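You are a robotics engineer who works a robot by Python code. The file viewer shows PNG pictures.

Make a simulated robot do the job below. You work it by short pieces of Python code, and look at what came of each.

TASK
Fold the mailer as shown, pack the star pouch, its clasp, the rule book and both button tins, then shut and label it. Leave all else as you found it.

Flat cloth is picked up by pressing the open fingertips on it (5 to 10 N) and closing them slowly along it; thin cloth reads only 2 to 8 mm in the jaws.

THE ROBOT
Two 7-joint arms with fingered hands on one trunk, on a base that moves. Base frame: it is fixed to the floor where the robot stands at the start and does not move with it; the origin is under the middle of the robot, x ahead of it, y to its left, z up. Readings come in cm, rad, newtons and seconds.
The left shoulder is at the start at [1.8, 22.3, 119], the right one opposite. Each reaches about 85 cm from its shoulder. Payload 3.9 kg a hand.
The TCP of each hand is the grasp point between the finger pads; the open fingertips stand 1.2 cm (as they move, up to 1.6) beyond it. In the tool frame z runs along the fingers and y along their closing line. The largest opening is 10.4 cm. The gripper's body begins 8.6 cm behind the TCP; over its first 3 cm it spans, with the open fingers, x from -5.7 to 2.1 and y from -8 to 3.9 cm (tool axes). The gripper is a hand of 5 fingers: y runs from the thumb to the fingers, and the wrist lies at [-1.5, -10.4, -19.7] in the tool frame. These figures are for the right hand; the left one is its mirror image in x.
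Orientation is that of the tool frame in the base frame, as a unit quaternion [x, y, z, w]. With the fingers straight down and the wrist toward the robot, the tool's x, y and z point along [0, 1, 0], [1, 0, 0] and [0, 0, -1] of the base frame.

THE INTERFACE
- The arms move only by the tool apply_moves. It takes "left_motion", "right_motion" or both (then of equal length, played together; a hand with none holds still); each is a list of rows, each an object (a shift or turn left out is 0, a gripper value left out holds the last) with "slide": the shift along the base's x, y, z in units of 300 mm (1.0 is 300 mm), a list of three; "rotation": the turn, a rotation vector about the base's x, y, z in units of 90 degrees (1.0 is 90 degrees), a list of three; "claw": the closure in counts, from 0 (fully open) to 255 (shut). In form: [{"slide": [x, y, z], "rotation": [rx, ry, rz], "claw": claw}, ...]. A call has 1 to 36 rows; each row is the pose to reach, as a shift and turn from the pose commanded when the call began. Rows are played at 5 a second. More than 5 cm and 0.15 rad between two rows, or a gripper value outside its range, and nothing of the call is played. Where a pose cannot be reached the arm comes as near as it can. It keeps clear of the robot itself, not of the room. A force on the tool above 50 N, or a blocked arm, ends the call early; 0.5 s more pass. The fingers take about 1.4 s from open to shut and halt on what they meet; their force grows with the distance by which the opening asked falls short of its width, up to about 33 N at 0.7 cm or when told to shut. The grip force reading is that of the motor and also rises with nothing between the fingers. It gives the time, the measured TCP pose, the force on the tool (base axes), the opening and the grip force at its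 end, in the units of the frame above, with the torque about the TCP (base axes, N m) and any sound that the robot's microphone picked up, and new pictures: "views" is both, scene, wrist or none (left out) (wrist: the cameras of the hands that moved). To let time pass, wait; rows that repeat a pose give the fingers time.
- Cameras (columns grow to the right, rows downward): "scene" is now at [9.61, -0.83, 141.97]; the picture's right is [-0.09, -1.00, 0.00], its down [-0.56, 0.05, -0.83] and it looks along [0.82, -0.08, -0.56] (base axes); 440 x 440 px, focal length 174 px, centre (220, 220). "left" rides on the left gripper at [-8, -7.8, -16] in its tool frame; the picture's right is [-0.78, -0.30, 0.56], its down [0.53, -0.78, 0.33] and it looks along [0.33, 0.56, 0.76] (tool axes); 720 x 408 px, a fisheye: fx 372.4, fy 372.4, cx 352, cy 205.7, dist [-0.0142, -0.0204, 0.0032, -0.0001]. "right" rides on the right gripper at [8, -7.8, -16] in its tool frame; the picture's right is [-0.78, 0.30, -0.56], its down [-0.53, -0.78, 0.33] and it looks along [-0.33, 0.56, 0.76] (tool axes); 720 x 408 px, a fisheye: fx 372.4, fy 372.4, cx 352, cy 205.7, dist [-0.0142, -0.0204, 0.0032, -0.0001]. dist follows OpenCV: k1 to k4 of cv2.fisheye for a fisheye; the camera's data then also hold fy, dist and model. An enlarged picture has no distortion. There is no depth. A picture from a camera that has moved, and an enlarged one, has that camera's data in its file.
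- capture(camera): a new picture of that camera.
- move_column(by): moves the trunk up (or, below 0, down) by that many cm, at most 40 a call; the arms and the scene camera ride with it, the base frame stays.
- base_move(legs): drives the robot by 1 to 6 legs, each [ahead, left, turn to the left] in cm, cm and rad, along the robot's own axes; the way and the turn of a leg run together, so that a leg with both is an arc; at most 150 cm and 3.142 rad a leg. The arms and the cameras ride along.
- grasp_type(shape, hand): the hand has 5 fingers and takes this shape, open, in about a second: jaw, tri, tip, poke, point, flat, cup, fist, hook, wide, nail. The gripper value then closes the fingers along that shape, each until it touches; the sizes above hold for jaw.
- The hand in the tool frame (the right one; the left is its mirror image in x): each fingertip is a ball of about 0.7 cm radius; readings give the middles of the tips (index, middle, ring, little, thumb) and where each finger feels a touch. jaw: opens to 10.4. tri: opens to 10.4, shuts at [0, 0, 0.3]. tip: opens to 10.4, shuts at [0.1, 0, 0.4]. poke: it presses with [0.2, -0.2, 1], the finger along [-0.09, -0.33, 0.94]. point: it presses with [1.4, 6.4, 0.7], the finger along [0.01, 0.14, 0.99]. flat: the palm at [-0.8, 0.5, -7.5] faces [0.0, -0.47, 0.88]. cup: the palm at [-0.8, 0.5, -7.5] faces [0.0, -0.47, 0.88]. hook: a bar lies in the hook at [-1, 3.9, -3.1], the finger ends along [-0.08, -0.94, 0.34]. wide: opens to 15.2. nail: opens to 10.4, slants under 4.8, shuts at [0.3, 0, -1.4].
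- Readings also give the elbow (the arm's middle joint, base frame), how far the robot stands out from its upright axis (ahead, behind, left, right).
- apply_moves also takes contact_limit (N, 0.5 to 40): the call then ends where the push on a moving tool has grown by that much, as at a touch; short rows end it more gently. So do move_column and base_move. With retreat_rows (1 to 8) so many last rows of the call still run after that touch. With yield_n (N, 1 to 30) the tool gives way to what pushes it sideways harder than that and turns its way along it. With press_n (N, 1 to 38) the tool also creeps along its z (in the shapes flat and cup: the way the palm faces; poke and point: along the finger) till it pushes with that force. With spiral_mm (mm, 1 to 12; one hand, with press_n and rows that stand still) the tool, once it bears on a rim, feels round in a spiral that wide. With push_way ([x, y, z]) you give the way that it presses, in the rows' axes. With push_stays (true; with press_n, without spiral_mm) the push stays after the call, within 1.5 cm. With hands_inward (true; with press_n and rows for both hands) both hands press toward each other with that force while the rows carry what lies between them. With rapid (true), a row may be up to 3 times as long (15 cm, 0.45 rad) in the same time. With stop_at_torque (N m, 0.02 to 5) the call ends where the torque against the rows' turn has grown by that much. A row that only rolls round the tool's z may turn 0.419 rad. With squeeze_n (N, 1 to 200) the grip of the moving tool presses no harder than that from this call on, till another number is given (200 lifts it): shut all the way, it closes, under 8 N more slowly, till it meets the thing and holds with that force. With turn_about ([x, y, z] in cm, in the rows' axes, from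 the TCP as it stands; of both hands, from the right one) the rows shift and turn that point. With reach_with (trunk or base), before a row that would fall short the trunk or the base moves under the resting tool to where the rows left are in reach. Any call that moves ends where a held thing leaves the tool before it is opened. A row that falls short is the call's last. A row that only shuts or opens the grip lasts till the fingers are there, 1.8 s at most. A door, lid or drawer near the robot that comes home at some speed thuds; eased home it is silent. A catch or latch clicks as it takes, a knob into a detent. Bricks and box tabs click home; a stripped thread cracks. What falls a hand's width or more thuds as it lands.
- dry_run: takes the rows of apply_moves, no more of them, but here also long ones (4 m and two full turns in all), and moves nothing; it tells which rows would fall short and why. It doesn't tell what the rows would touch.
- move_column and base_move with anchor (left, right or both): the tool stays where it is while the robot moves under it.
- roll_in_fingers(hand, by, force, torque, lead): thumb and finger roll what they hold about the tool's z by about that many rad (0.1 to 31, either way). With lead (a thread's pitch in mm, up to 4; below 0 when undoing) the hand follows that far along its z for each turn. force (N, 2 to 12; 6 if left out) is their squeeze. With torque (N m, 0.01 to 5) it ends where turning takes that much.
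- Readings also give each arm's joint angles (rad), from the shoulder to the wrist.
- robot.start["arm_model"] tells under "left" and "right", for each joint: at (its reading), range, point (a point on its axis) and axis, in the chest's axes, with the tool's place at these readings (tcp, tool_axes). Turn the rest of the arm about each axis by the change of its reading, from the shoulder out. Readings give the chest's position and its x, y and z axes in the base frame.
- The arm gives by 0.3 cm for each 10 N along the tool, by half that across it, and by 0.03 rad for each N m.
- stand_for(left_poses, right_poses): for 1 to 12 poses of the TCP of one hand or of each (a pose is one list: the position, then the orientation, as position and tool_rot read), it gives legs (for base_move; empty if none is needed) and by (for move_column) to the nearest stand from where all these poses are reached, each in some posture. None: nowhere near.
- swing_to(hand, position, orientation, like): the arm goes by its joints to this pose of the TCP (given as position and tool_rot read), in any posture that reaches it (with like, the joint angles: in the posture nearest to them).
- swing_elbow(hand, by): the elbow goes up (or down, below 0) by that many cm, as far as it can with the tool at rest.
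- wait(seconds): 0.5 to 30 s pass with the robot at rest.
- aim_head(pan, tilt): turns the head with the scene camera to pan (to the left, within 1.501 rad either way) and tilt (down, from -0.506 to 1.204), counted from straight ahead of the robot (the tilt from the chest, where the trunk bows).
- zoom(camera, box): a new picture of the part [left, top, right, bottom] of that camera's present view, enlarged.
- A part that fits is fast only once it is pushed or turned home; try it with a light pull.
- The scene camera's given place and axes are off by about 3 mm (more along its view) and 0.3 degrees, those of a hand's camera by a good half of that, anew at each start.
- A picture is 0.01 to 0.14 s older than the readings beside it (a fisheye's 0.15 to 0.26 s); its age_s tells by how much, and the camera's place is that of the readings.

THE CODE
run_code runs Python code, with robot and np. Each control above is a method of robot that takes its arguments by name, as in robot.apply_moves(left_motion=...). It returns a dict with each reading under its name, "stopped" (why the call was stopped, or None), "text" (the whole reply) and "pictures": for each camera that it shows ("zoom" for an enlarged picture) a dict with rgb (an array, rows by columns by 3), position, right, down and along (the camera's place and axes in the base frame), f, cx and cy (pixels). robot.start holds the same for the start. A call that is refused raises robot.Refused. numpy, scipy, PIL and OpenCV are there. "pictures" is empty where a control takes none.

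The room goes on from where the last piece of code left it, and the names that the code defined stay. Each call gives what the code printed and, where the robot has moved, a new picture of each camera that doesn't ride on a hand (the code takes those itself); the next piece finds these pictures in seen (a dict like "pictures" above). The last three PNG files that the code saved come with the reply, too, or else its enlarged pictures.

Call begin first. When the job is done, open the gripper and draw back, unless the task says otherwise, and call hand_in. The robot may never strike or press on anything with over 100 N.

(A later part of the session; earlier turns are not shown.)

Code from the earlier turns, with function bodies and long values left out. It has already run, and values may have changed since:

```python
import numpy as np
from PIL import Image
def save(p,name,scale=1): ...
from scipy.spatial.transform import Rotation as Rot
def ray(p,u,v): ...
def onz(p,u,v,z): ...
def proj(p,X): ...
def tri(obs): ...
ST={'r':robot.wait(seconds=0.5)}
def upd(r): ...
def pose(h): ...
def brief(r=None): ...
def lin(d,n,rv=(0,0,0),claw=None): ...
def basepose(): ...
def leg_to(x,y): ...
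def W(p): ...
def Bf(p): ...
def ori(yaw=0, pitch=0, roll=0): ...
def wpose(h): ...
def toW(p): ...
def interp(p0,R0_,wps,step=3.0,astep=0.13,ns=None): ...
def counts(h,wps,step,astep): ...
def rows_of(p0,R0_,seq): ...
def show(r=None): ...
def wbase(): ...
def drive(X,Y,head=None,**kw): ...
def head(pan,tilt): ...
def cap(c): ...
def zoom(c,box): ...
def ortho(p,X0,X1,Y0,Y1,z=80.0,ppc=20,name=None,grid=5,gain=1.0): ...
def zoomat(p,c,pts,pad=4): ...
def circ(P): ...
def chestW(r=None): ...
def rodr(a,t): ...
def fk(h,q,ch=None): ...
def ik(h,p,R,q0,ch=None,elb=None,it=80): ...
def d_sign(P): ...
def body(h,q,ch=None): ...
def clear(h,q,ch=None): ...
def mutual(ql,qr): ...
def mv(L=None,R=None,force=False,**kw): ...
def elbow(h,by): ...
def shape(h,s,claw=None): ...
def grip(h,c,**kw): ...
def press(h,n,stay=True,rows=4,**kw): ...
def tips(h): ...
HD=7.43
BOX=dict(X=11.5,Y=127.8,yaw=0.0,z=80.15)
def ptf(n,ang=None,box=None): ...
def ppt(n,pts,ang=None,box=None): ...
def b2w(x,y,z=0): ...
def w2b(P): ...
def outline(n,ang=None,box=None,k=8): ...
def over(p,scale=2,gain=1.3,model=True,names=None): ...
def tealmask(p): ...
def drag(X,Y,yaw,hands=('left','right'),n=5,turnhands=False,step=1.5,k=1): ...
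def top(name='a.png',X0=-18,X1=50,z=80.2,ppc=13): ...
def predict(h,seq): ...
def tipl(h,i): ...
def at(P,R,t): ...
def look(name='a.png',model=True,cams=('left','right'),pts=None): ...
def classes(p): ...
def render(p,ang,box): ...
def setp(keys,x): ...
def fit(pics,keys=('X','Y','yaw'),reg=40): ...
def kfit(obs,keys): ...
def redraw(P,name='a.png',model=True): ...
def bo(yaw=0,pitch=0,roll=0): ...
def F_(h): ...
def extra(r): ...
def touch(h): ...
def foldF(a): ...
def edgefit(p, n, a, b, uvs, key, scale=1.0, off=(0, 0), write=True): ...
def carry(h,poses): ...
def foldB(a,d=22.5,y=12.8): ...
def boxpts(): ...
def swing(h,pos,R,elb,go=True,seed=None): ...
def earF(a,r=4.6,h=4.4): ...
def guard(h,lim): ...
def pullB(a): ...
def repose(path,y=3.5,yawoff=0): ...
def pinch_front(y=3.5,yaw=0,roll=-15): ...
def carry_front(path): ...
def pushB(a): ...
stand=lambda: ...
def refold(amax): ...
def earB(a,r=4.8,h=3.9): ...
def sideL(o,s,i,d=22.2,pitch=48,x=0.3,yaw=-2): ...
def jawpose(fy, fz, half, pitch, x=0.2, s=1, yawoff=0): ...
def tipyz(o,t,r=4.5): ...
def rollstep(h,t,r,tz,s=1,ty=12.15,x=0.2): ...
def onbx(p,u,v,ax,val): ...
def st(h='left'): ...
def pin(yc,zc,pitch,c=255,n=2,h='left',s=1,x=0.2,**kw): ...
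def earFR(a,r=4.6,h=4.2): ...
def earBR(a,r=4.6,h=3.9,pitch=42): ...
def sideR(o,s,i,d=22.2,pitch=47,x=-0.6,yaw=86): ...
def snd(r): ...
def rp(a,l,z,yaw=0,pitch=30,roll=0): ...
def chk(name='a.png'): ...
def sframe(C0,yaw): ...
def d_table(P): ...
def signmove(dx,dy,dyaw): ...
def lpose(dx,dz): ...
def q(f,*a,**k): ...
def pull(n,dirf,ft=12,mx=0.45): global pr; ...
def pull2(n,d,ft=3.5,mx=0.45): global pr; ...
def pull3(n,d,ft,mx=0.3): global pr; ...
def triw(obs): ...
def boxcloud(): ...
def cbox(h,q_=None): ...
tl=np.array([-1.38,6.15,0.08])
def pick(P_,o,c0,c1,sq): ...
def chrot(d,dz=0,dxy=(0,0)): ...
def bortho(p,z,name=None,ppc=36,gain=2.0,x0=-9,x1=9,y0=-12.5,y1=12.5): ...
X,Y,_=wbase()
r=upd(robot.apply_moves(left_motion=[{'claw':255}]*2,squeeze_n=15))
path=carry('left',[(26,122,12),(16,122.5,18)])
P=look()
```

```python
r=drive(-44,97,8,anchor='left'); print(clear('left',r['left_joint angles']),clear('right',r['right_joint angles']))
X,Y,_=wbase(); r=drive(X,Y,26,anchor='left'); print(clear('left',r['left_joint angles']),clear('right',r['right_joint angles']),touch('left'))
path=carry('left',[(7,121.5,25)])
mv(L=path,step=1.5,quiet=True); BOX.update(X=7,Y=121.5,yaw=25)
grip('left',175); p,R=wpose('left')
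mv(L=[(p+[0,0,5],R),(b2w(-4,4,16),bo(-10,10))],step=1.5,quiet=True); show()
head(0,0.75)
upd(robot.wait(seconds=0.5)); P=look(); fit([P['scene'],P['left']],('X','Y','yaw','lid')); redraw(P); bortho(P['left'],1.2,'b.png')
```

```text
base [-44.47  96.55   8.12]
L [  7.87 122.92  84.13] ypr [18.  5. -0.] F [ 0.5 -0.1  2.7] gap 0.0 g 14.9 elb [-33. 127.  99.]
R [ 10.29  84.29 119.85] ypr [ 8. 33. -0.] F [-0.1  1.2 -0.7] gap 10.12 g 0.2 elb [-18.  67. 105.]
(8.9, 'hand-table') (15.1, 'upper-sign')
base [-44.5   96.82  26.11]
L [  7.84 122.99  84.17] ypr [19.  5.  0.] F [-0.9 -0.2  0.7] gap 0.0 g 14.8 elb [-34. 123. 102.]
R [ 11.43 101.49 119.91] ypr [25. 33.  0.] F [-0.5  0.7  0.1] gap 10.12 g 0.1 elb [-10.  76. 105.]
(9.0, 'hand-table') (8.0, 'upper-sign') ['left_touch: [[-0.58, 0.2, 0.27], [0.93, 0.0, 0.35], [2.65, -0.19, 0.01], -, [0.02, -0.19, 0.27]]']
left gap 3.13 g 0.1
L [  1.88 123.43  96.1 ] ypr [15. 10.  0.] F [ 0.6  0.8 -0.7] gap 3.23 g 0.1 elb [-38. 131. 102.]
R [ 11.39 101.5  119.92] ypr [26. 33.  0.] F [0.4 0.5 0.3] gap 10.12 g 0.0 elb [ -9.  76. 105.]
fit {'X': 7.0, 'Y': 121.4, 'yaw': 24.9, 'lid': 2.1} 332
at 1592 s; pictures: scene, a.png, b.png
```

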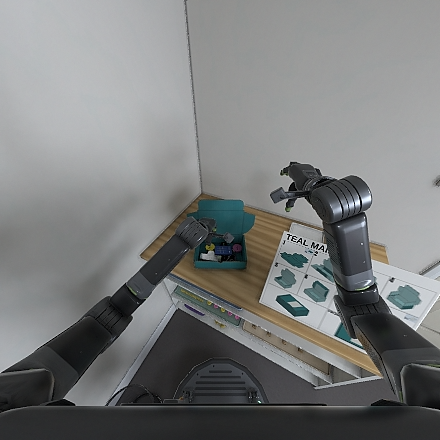

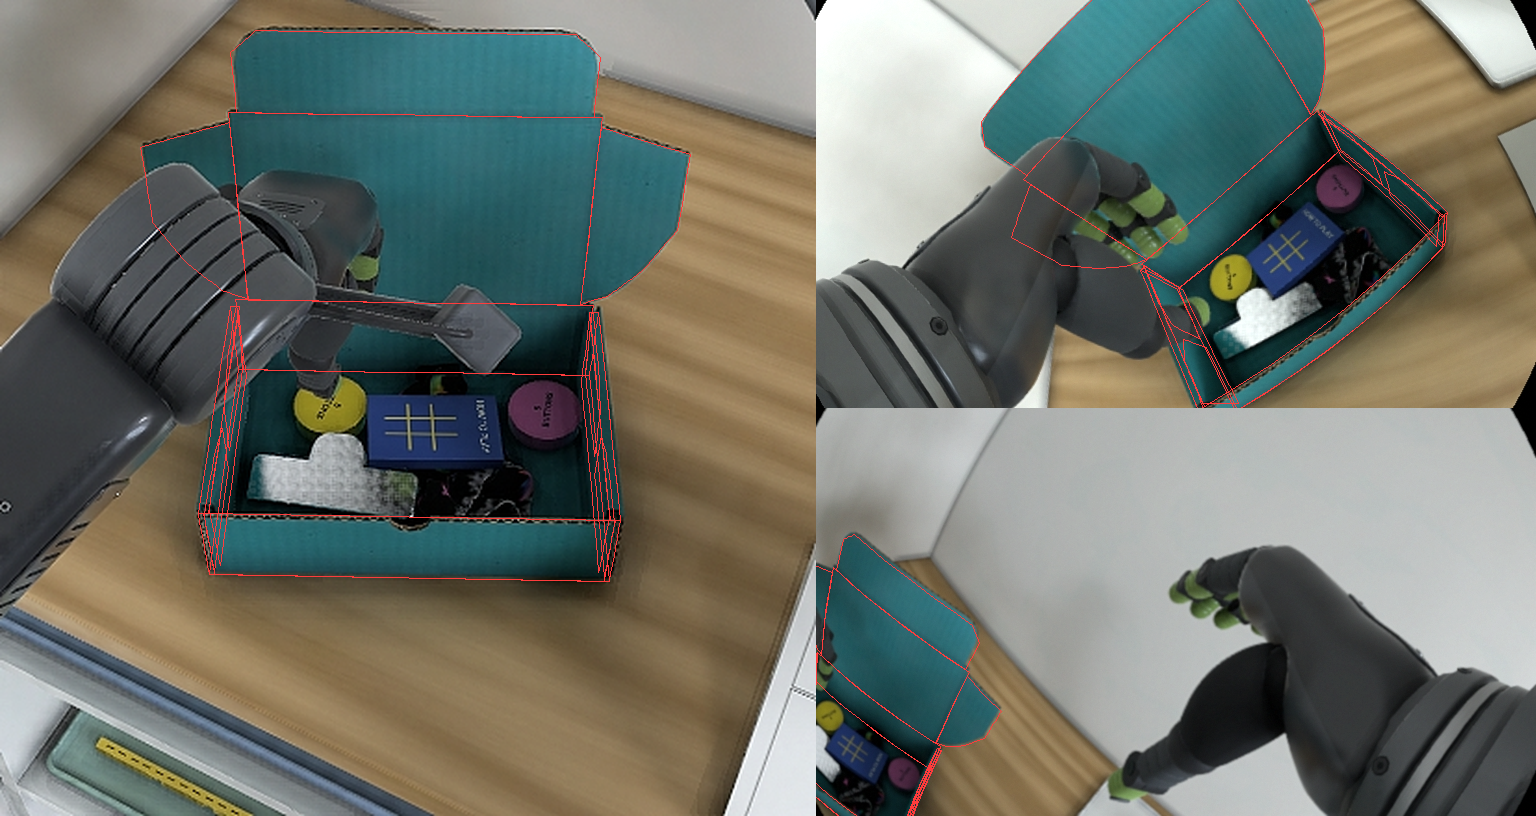

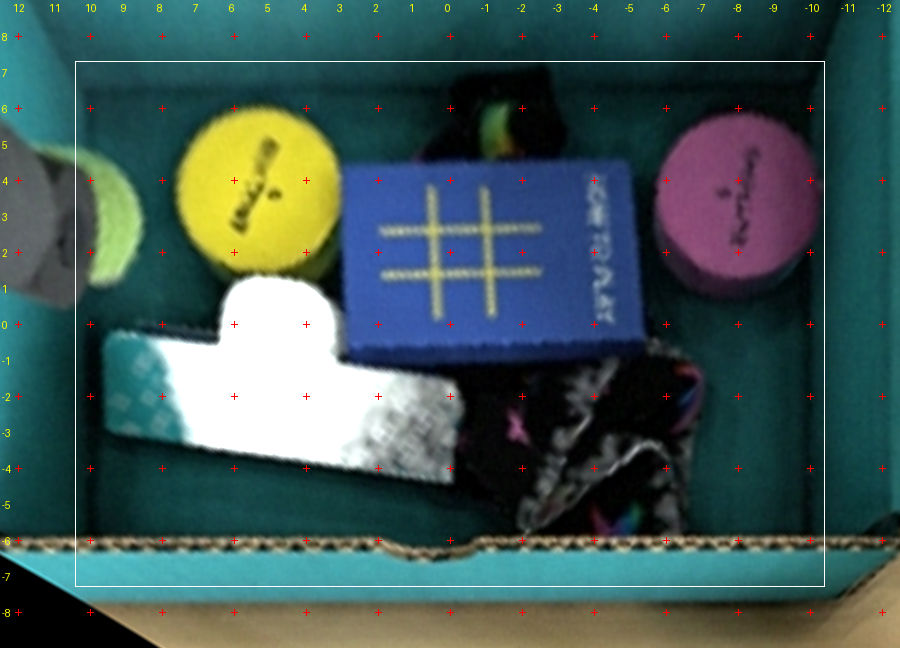

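```python
mv(L=[(b2w(0.5,3.5,10),bo(0,-4))],step=2,quiet=True); print(cbox('left'))
upd(robot.wait(seconds=0.8)); Pl=cap('left'); print(w2b(W(np.array(Pl['position']))))
Z=zoomat(Pl,'left',[b2w(-8,-11,0),b2w(-8,5,0),b2w(0,-11,0),b2w(0,5,0)]); 
bortho(Z,1.0,'b.png',gain=2.5); over(Z,2,2.2,False).save('a.png')
```

```text
(3.0, 'hand')
[-136.45  -23.59   26.49]
at 1594 s; pictures: scene, b.png, a.png
```

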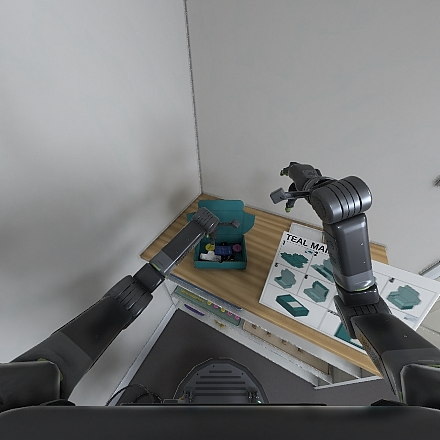

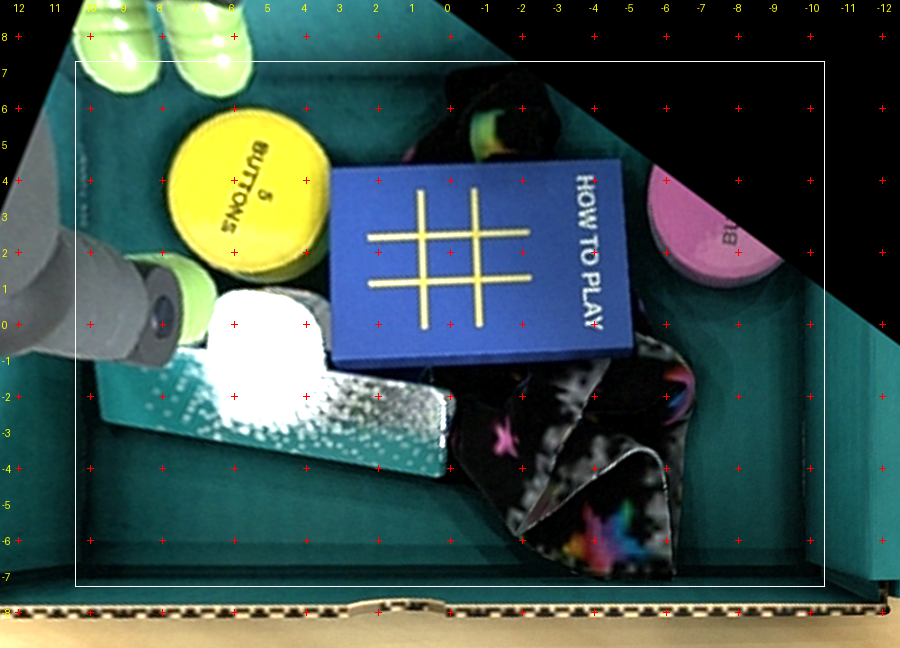

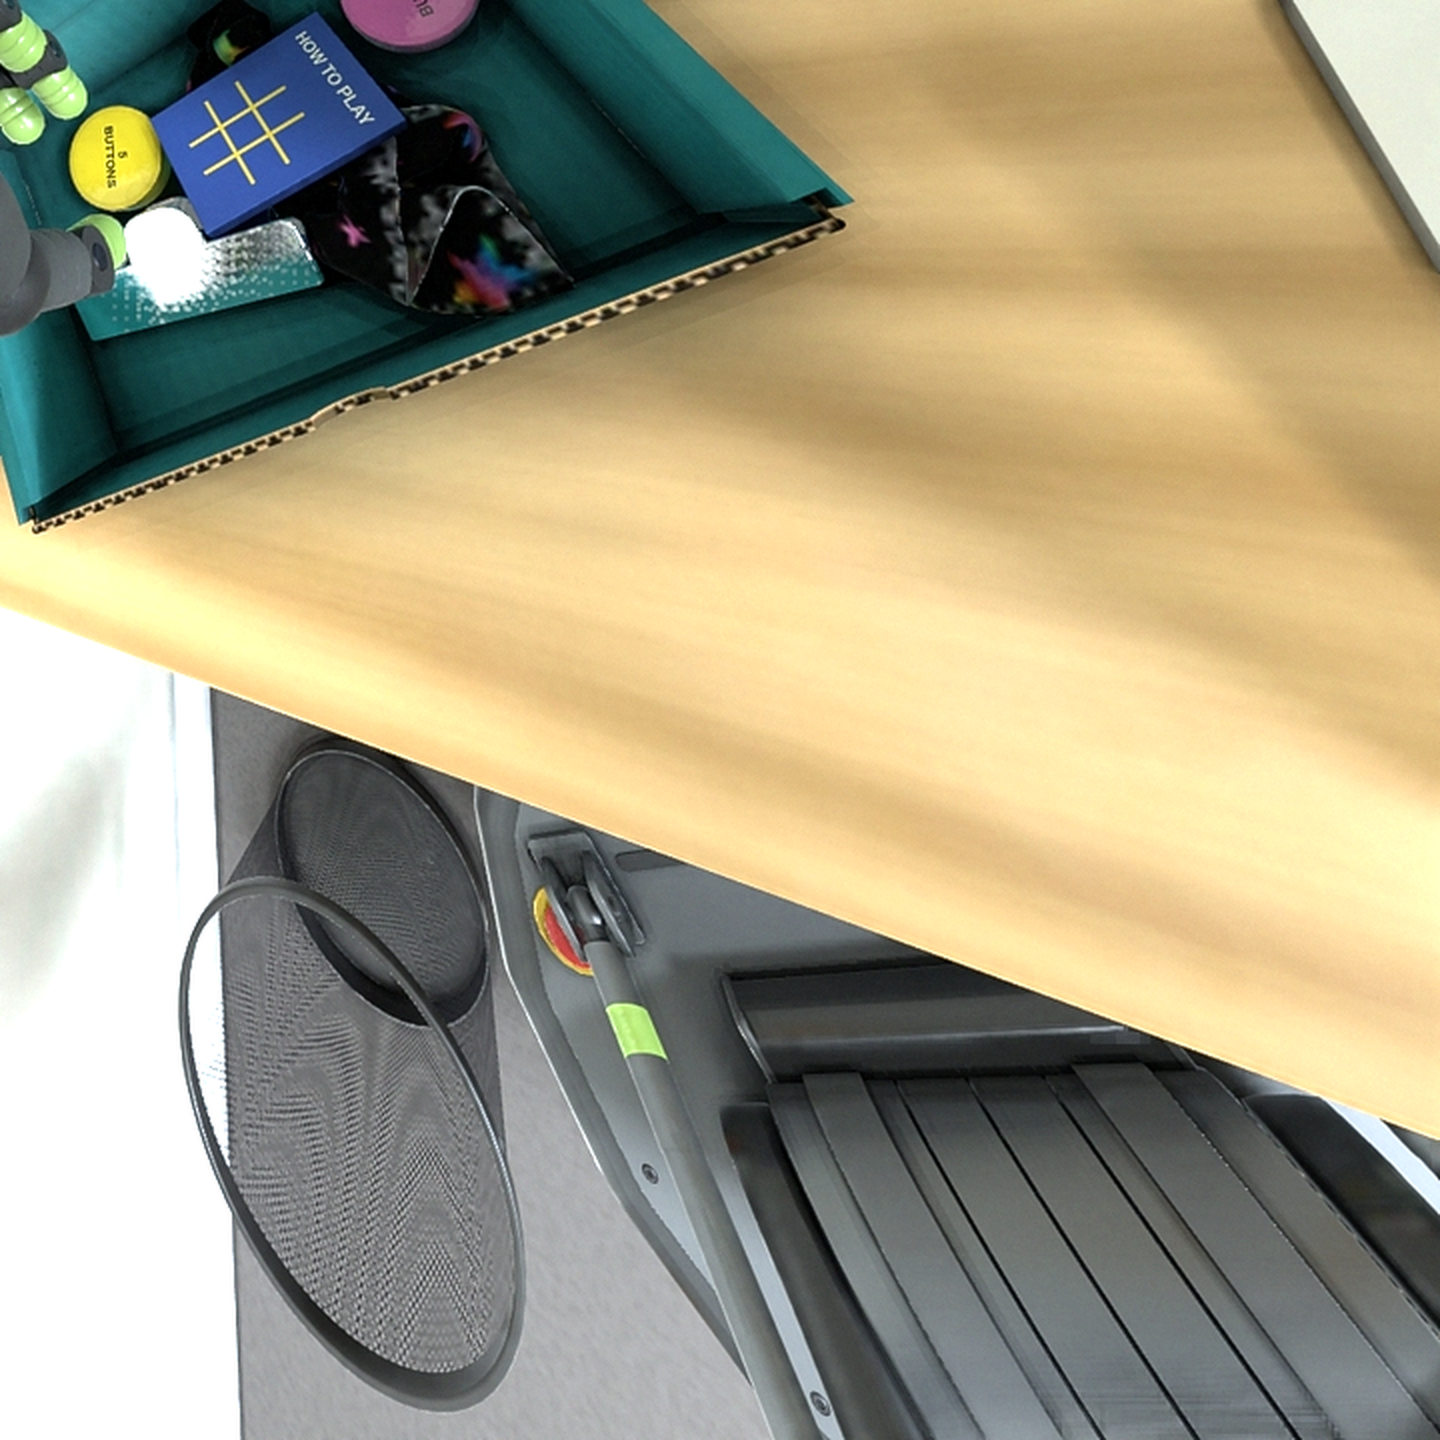

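```python
mv(L=[(b2w(-4,4,17),bo(-30,5))],step=2,quiet=True)
shape('left','point')
def bR(yaw,lean=0,side=0):
    # yaw in box frame, then lean: fingers point more to box +x (deg), side: more to box +y
    return Rot.from_euler('z',BOX['yaw'],degrees=True)*Rot.from_euler('x',side,degrees=True)*Rot.from_euler('y',-lean,degrees=True)*ori(yaw)
o=bR(-80,-12,-10)
mv(L=[at(b2w(-6.2,-0.3,9),o,tl)],dry=True)
mv(L=[at(b2w(-6.2,-0.3,9),o,tl)],step=2,quiet=True); show()
print([np.round(w2b(t),1).tolist() for t in tips('left')],cbox('left'))
P=look(model=False)
```

```text
pred left (11.9, 'hand-table') err 0.0 elb [-33. 134. 108.] [ 0.87  0.24 -0.75  0.87  1.5  -1.35 -1.11]
mutual (31.6, 'Lupper-Rupper')
every row is in reach
left fingertips at the last pose, as now bent (base frame): [[111.8, 39.2, 89.2], [119.1, 43.4, 92.7], [120.6, 42.7, 93.0], [121.6, 42.0, 92.8], [113.9, 41.9, 91.5]]
L [ -1.02 124.42  88.01] ypr [-55.   8. -14.] F [ 0.1 -0.7  0.2] gap 0.03 g 0.1 elb [-33. 134. 108.]
R [ 11.38 101.48 119.85] ypr [26. 33.  0.] F [ 0.4 -0.7 -0.1] gap 10.12 g 0.1 elb [-10.  76. 105.]
[[-6.3, -0.1, 9.0], [-3.9, 8.0, 13.1], [-2.5, 8.6, 13.2], [-1.2, 8.8, 13.2], [-6.6, 3.4, 11.3]] (6.3, 'hand')
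at 1599 s; pictures: scene, a.png
```

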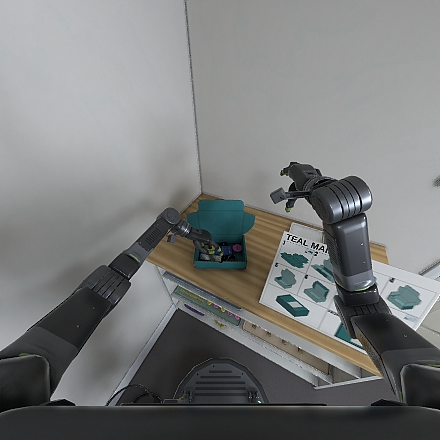

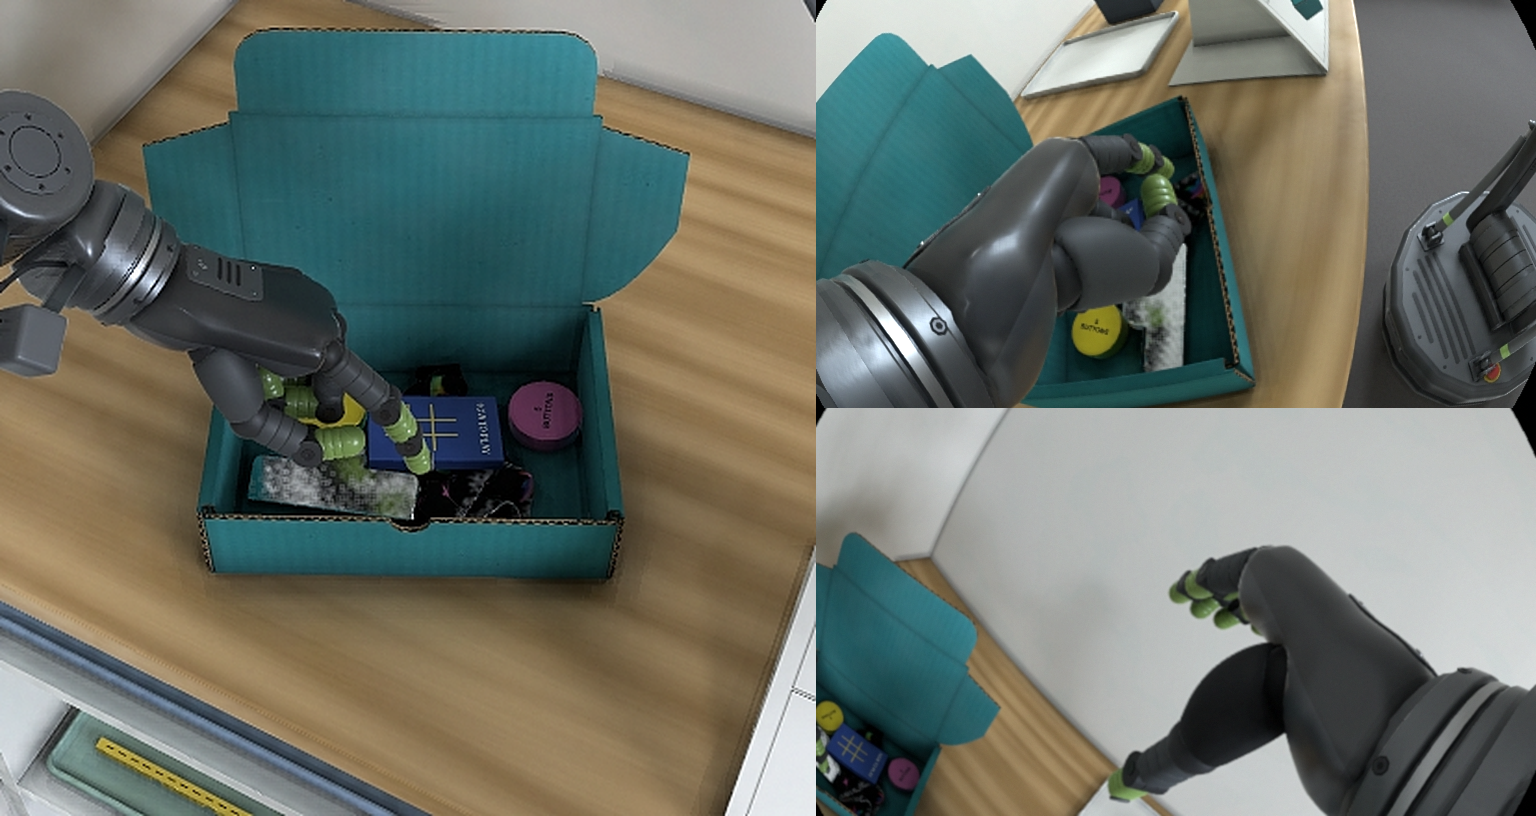

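```python
o=bR(-108,-16,8)
mv(L=[at(b2w(-6.3,-0.3,9),o,tl)],dry=True)
mv(L=[at(b2w(-6.3,-0.3,8),o,tl)],step=2,quiet=True)
print([np.round(w2b(t),1).tolist() for t in tips('left')],cbox('left'))
mv(L=[at(b2w(-6.35,-0.3,1.0),o,tl)],step=0.6,contact_limit=3,quiet=True)
print([np.round(w2b(t),1).tolist() for t in tips('left')],cbox('left'),touch('left'),F_('left'))
P=look(model=False)
```

```text
pred left (12.1, 'hand-table') err 3.0 elb [-25. 128. 116.] [ 1.16 -0.02 -0.92  0.35  1.4  -1.63 -1.51]
mutual (25.1, 'Lfore-Rcam')
left hand would fall short: row 3, 4 (row 3: the arm is stretched; short by 0.6 cm and 0.105 rad; the last pose is in reach with the trunk moved by -10.0 cm; with reach_with the robot looks for a place from which the rows are in reach)
left fingertips at the last pose, as now bent (base frame): [[111.6, 39.1, 89.2], [119.4, 38.7, 94.3], [120.4, 37.5, 94.4], [121.0, 36.3, 94.4], [114.6, 40.2, 92.1]]
pred left (11.8, 'hand-table') err 3.2 elb [-25. 128. 115.] [ 1.15 -0.02 -0.93  0.35  1.4  -1.62 -1.52]
  > left hand out of reach, approached as far as the arm can: row 3 (row 3: the arm is stretched; short by 0.7 cm and 0.122 rad)
[[-6.1, -0.5, 8.3], [-1.7, 6.4, 13.1], [-0.2, 6.6, 13.1], [1.1, 6.5, 13.1], [-5.5, 2.8, 10.9]] (3.1, 'hand')
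pred left (6.4, 'hand-table') err 5.1 elb [-26. 128. 113.] [ 1.05 -0.01 -1.    0.35  1.44 -1.5  -1.57]
  > left hand out of reach, approached as far as the arm can: row 1 (row 1: the arm is stretched; short by 0.4 cm and 0.017 rad)
[[-6.2, -0.5, 8.0], [-1.8, 6.3, 12.8], [-0.3, 6.6, 12.8], [0.9, 6.4, 12.8], [-5.6, 2.8, 10.6]] (3.1, 'hand') [] [0.2 0.6 0.4]
at 1602 s; pictures: scene, a.png
```

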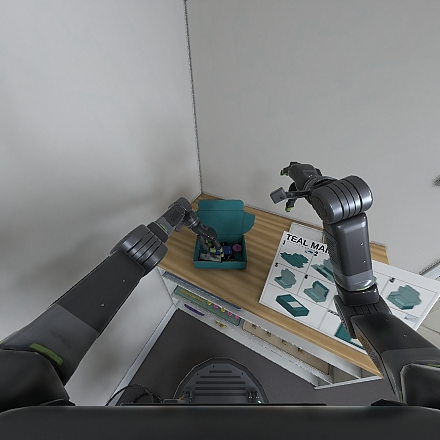

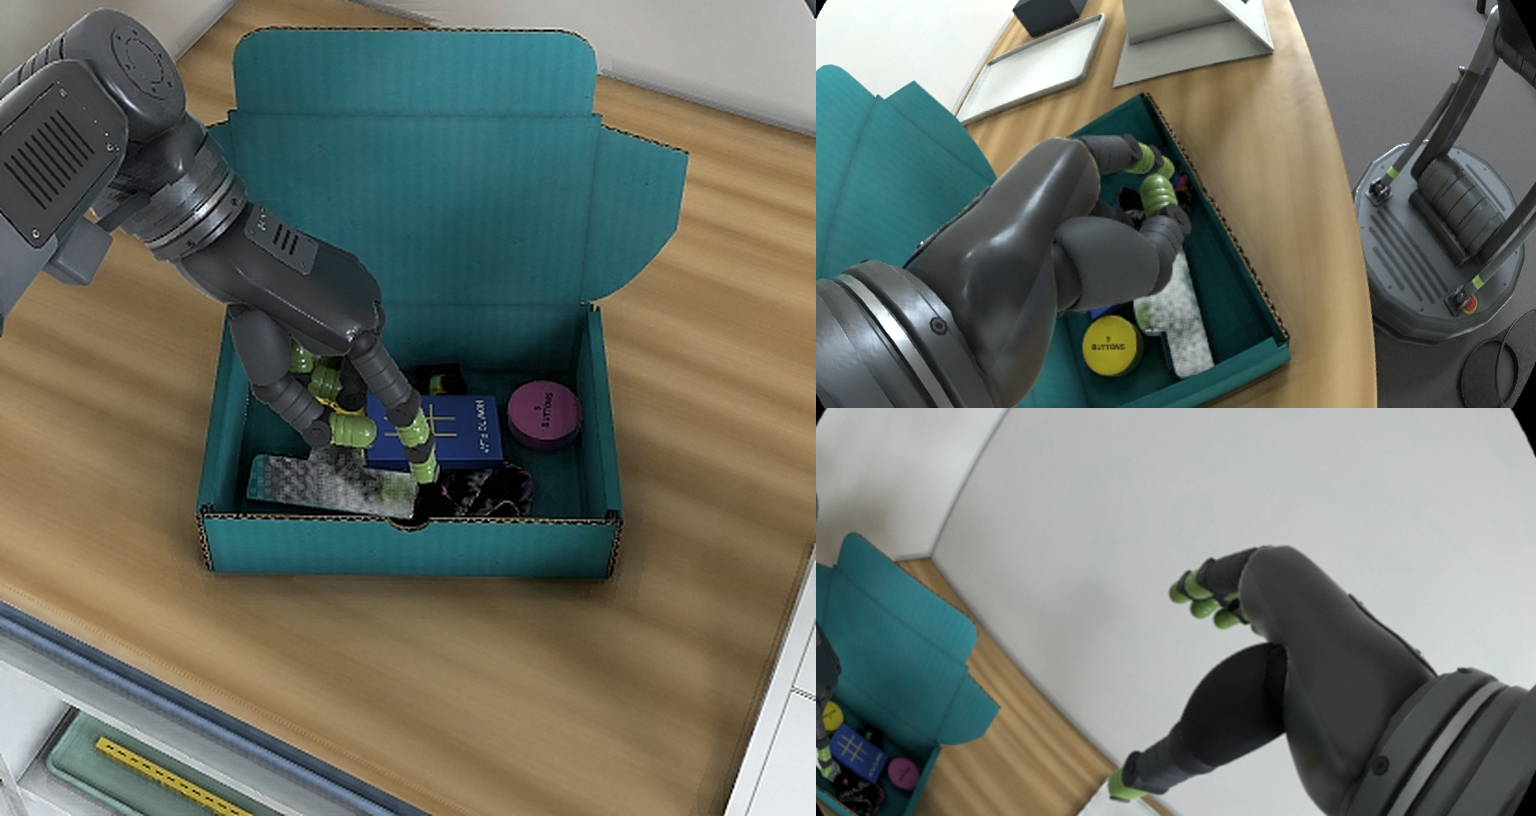

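```python
mv(L=[at(b2w(-6.0,-0.3,17),bR(-95,-12,0),tl)],R=[([2,101,122],ori(30,33))],step=2,quiet=True); show()
c,C=chestW()
for h in('left','right'): print(clear(h,ST['r'][h+'_joint angles'],(c+[0,0,-9],C)))
r=upd(robot.move_column(by=-9)); show(); print(np.round(chestW()[0],1),r['stands out'],clear('right',r['right_joint angles']))
o=bR(-104,-16,6)
mv(L=[at(b2w(-6.3,-0.3,8),o,tl),at(b2w(-6.35,-0.3,1.0),o,tl),at(b2w(-6.35,-4.5,1.0),o,tl),at(b2w(-4.5,-5,1.0),o,tl)],dry=True)
```

```text
pred left (31.0, 'cam-lwall') err 91.8 elb [-41. 107. 157.] [ 2.92 -0.38 -1.44  0.05  1.06 -1.99 -2.98]
L [  0.75 124.67  96.95] ypr [-70.   1. -12.] F [-1.  -0.2 -0.2] gap 0.03 g 0.1 elb [-28. 133. 114.]
R [  2.16 100.92 121.98] ypr [30. 33. -0.] F [0.1 0.3 0. ] gap 10.12 g 0.1 elb [ -9.  78. 106.]
(12.0, 'hand-table')
(3.4, 'upper-sign')
L [  0.69 124.76  88.27] ypr [-70.   1. -12.] F [0.1 0.7 0.5] gap 0.03 g 0.1 elb [-27. 132. 103.]
R [  2.44 101.33 112.52] ypr [30. 32.  0.] F [-0.2 -0.9  0.4] gap 10.12 g 0.0 elb [-9. 80. 96.]
[-45.8  95.8 118.7] [64.9, 36.6, 31.4, 36.7] (3.1, 'upper-sign')
pred left (5.0, 'hand-table') err 3.0 elb [-23. 126. 107.] [ 1.17 -0.11 -0.65  0.35  1.15 -1.62 -1.42]
mutual (21.1, 'Lupper-Rcam')
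left hand would fall short: row 4, 5, 6, 7, 8 (row 4: joint 4 at its end (1 is at the shoulder); short by 1.2 cm and 0.0 rad; the last pose is in reach with the trunk moved by -20.0 cm; with reach_with the robot looks for a place from which the rows are in reach)
left fingertips at the last pose, as now bent (base frame): [[109.5, 34.6, 81.1], [117.4, 34.8, 86.2], [118.5, 33.7, 86.3], [119.2, 32.5, 86.3], [112.5, 35.9, 83.9]]
at 1605 s; pictures: scene
```

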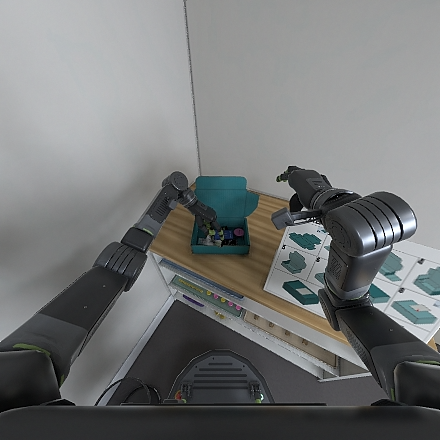

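```python
mv(R=[([2,101,122],ori(30,33))],step=2,quiet=True)
X,Y,_=wbase(); r=drive(X,Y,15,anchor='left'); print(clear('left',r['left_joint angles']),clear('right',r['right_joint angles']))
mv(L=[at(b2w(-6.3,-0.3,8),o,tl),at(b2w(-6.35,-0.3,1.0),o,tl),at(b2w(-6.35,-4.5,1.0),o,tl),at(b2w(-4.5,-5,1.0),o,tl)],dry=True)
mv(L=[at(b2w(-6.3,-0.3,8),o,tl)],step=2,quiet=True)
upd(robot.wait(seconds=0.5)); P=look(); fit([P['scene'],P['left']],('X','Y','yaw'))
print([np.round(w2b(t),1).tolist() for t in tips('left')],cbox('left'))
```

```text
pred right (1.7, 'upper-sign') err 0.8 elb [ -1.  74. 111.] [ 1.26  0.58 -0.5   2.41  0.62 -1.99  0.85]
  near: right (2.7, 'upper-sign')
base [-44.06  96.65  15.4 ]
L [  0.63 124.75  88.14] ypr [-70.   1. -12.] F [ 0.6 -0.5 -0.1] gap 0.03 g 0.2 elb [-27. 134.  99.]
R [  1.95  92.16 121.72] ypr [19. 33.  0.] F [-1.  -1.1 -0.1] gap 10.12 g 0.1 elb [ -6.  67. 110.]
(12.2, 'hand-table') (7.3, 'upper-sign')
pred left (4.7, 'hand-table') err 0.0 elb [-19. 127. 107.] [ 1.18  0.04 -0.54  0.29  1.14 -1.64 -1.45]
mutual (28.7, 'Lupper-Rcam')
every row is in reach
left fingertips at the last pose, as now bent (base frame): [[109.6, 34.6, 81.2], [117.5, 34.7, 86.3], [118.5, 33.6, 86.4], [119.2, 32.5, 86.4], [112.5, 35.9, 84.1]]
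fit {'X': 6.8, 'Y': 121.2, 'yaw': 24.7} 843
[[-6.0, -0.2, 7.9], [-0.5, 5.4, 13.0], [1.0, 5.4, 13.1], [2.2, 5.1, 13.0], [-4.8, 2.7, 10.7]] (-0.1, 'fore')
at 1609 s; pictures: scene, a.png
```

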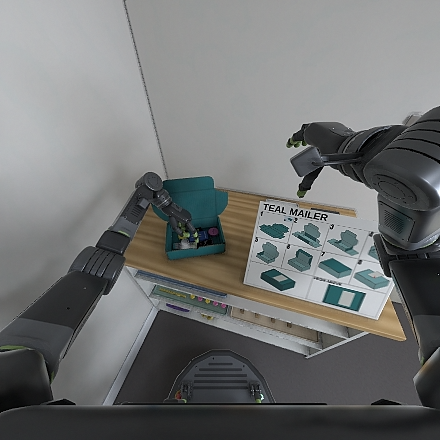

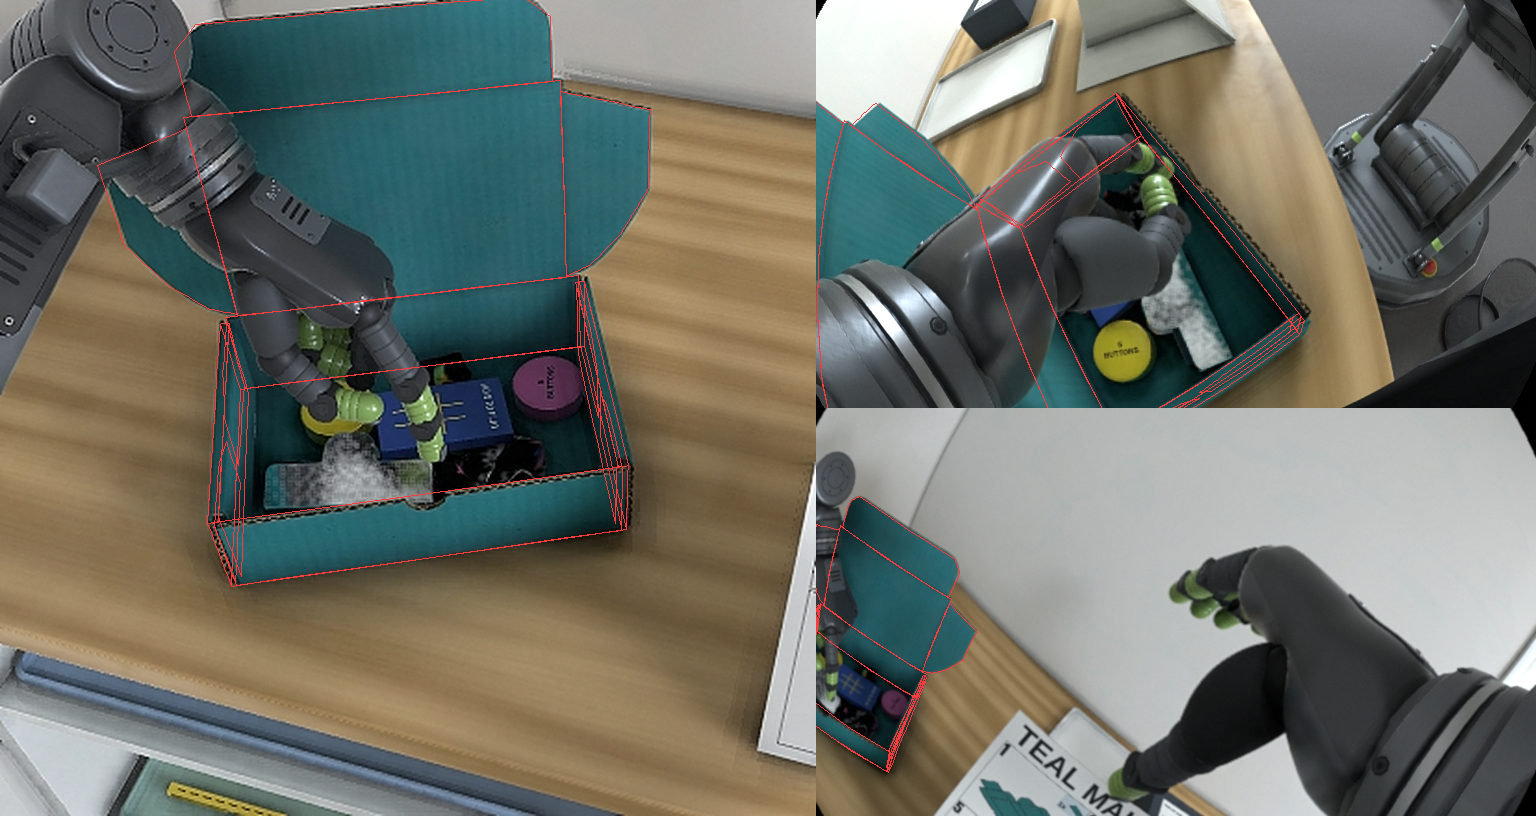

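```python
o=bR(-95,-10,6)
mv(L=[at(b2w(-6.3,-0.3,7),o,tl)],step=1.5,quiet=True); print(cbox('left'))
mv(L=[at(b2w(-6.3,-0.3,1.0),o,tl)],step=0.6,contact_limit=3.5,quiet=True)
print([np.round(w2b(t),1).tolist() for t in tips('left')],cbox('left'),touch('left'),F_('left'))
P=look(model=True)
```

```text
(3.9, 'fore')
[[-6.4, -0.5, 1.0], [-2.4, 5.6, 6.9], [-0.9, 5.8, 7.1], [0.4, 5.7, 7.2], [-6.0, 2.4, 4.0]] (2.6, 'fore') [] [ 0.4 -0.1 -0.1]
at 1614 s; pictures: scene, a.png
```

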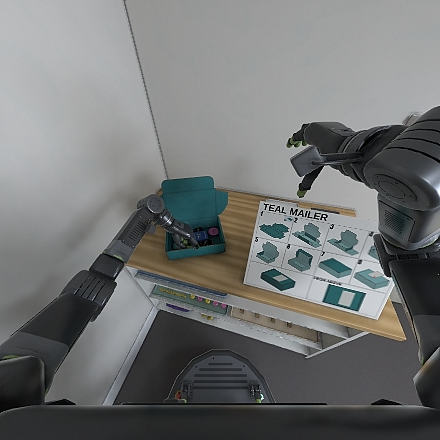

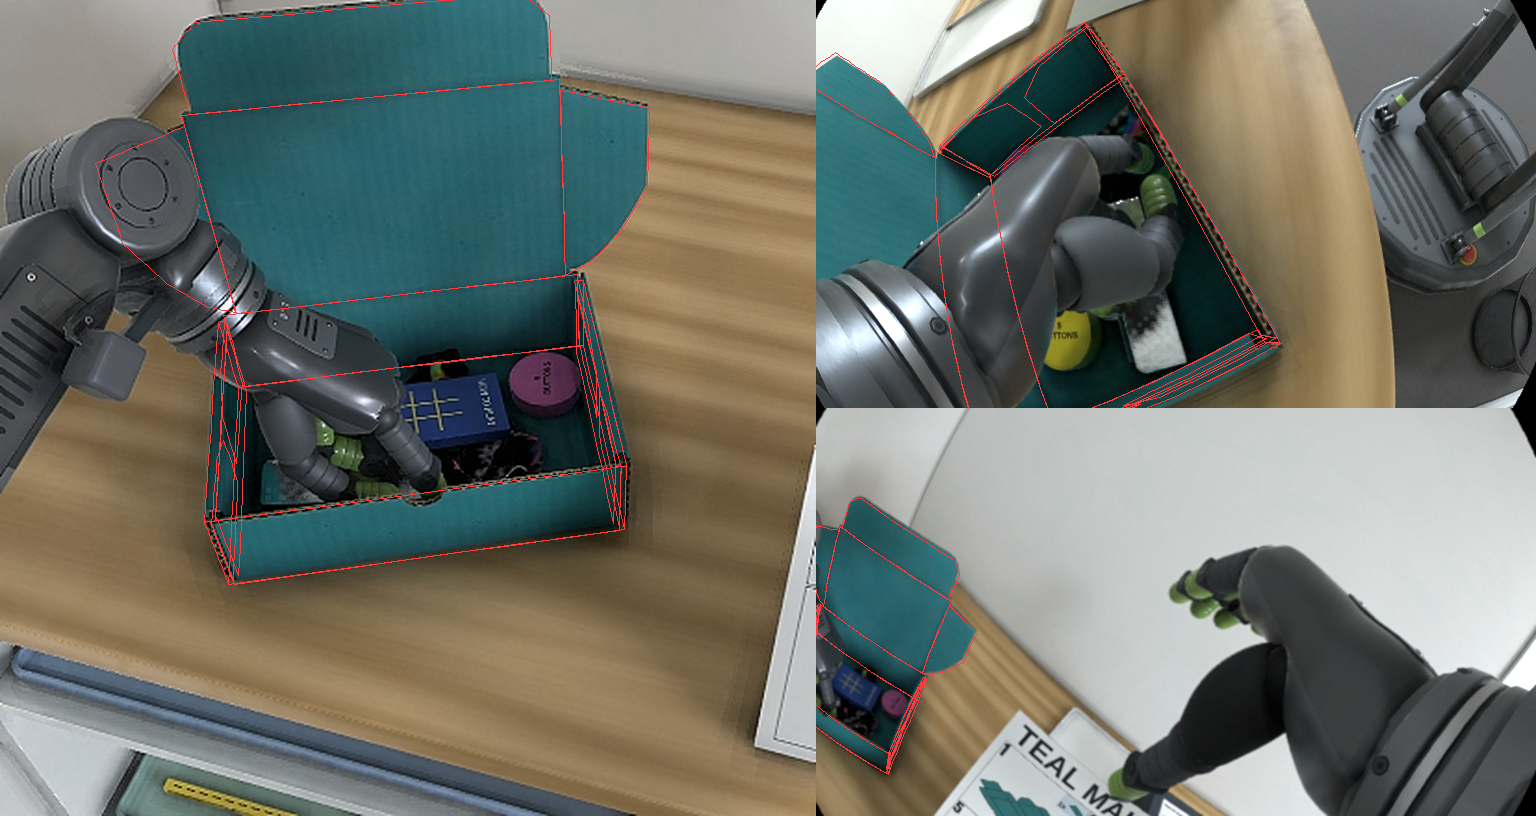

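```python
mv(L=[at(b2w(-6.55,-1.2,0.95),o,tl),at(b2w(-6.55,-3.6,0.95),o,tl)],step=0.4,contact_limit=4,quiet=True); print(touch('left'),F_('left'))
upd(robot.wait(seconds=0.5)); P1=cap('left')
mv(L=[at(b2w(-5.8,-4.6,0.95),o,tl),at(b2w(-3.6,-5.0,1.0),bR(-92,-6,6),tl)],step=0.4,contact_limit=4,quiet=True); print(touch('left'),F_('left'),cbox('left'))
upd(robot.wait(seconds=0.5)); P2=cap('left')
mv(L=[at(b2w(-5,-4.6,1.5),o,tl),at(b2w(-5.8,-3,8),bR(-85,-3,3),tl)],step=0.8,quiet=True)
upd(robot.wait(seconds=0.8)); P3=cap('left')
I=Image.new('RGB',(1440,816))
for i,p_ in enumerate((P1,P2,P3)): I.paste(over(p_,1,2.2,False),(720*(i%2),408*(i//2)))
I.save('a.png')
```

```text
[] [ 0.1  0.6 -0.2]
[] [ 0.3 -0.4 -0.7] (1.5, 'fore')
at 1623 s; pictures: scene, a.png
```

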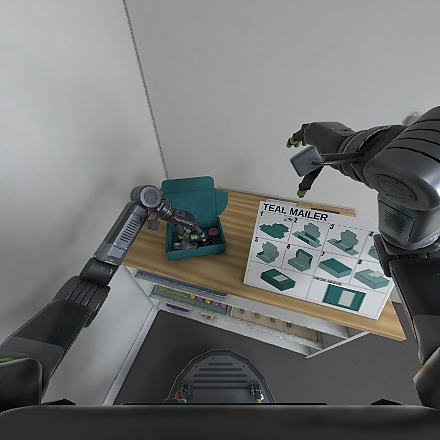

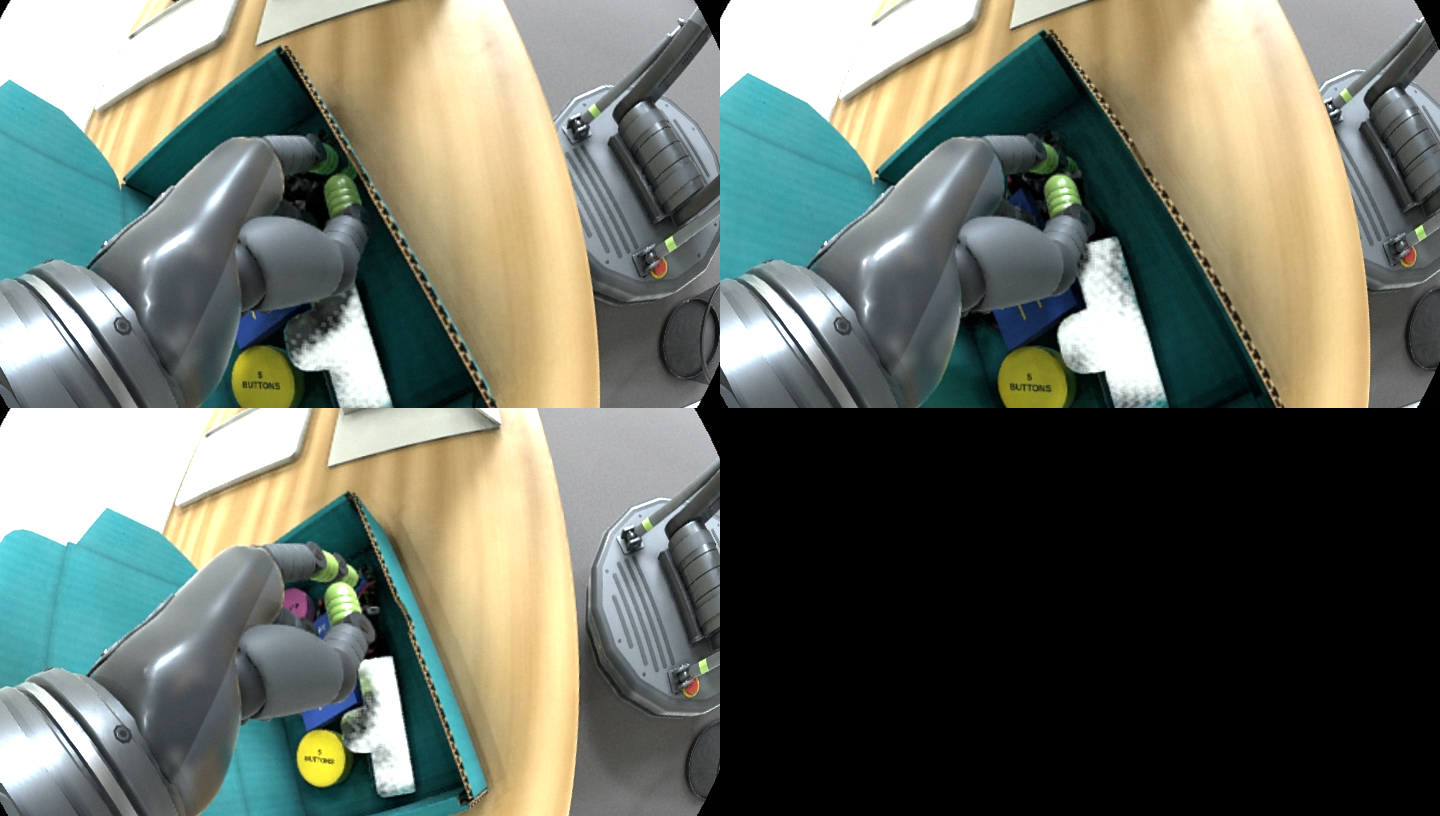

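```python
mv(L=[(b2w(-4,3.5,14),bo(-45,0)),(b2w(-0.8,2,13),bo(0,-4))],step=2,quiet=True); print(cbox('left'))
upd(robot.wait(seconds=0.8)); Pl=cap('left')
I=Image.new('RGB',(1440,816)); I.paste(over(Pl,2,1.8,False),(0,0)); I.save('a.png')
bortho(Pl,1.0,'b.png',gain=2.5)
```

```text
(4.8, 'hand')
at 1627 s; pictures: scene, a.png, b.png
```

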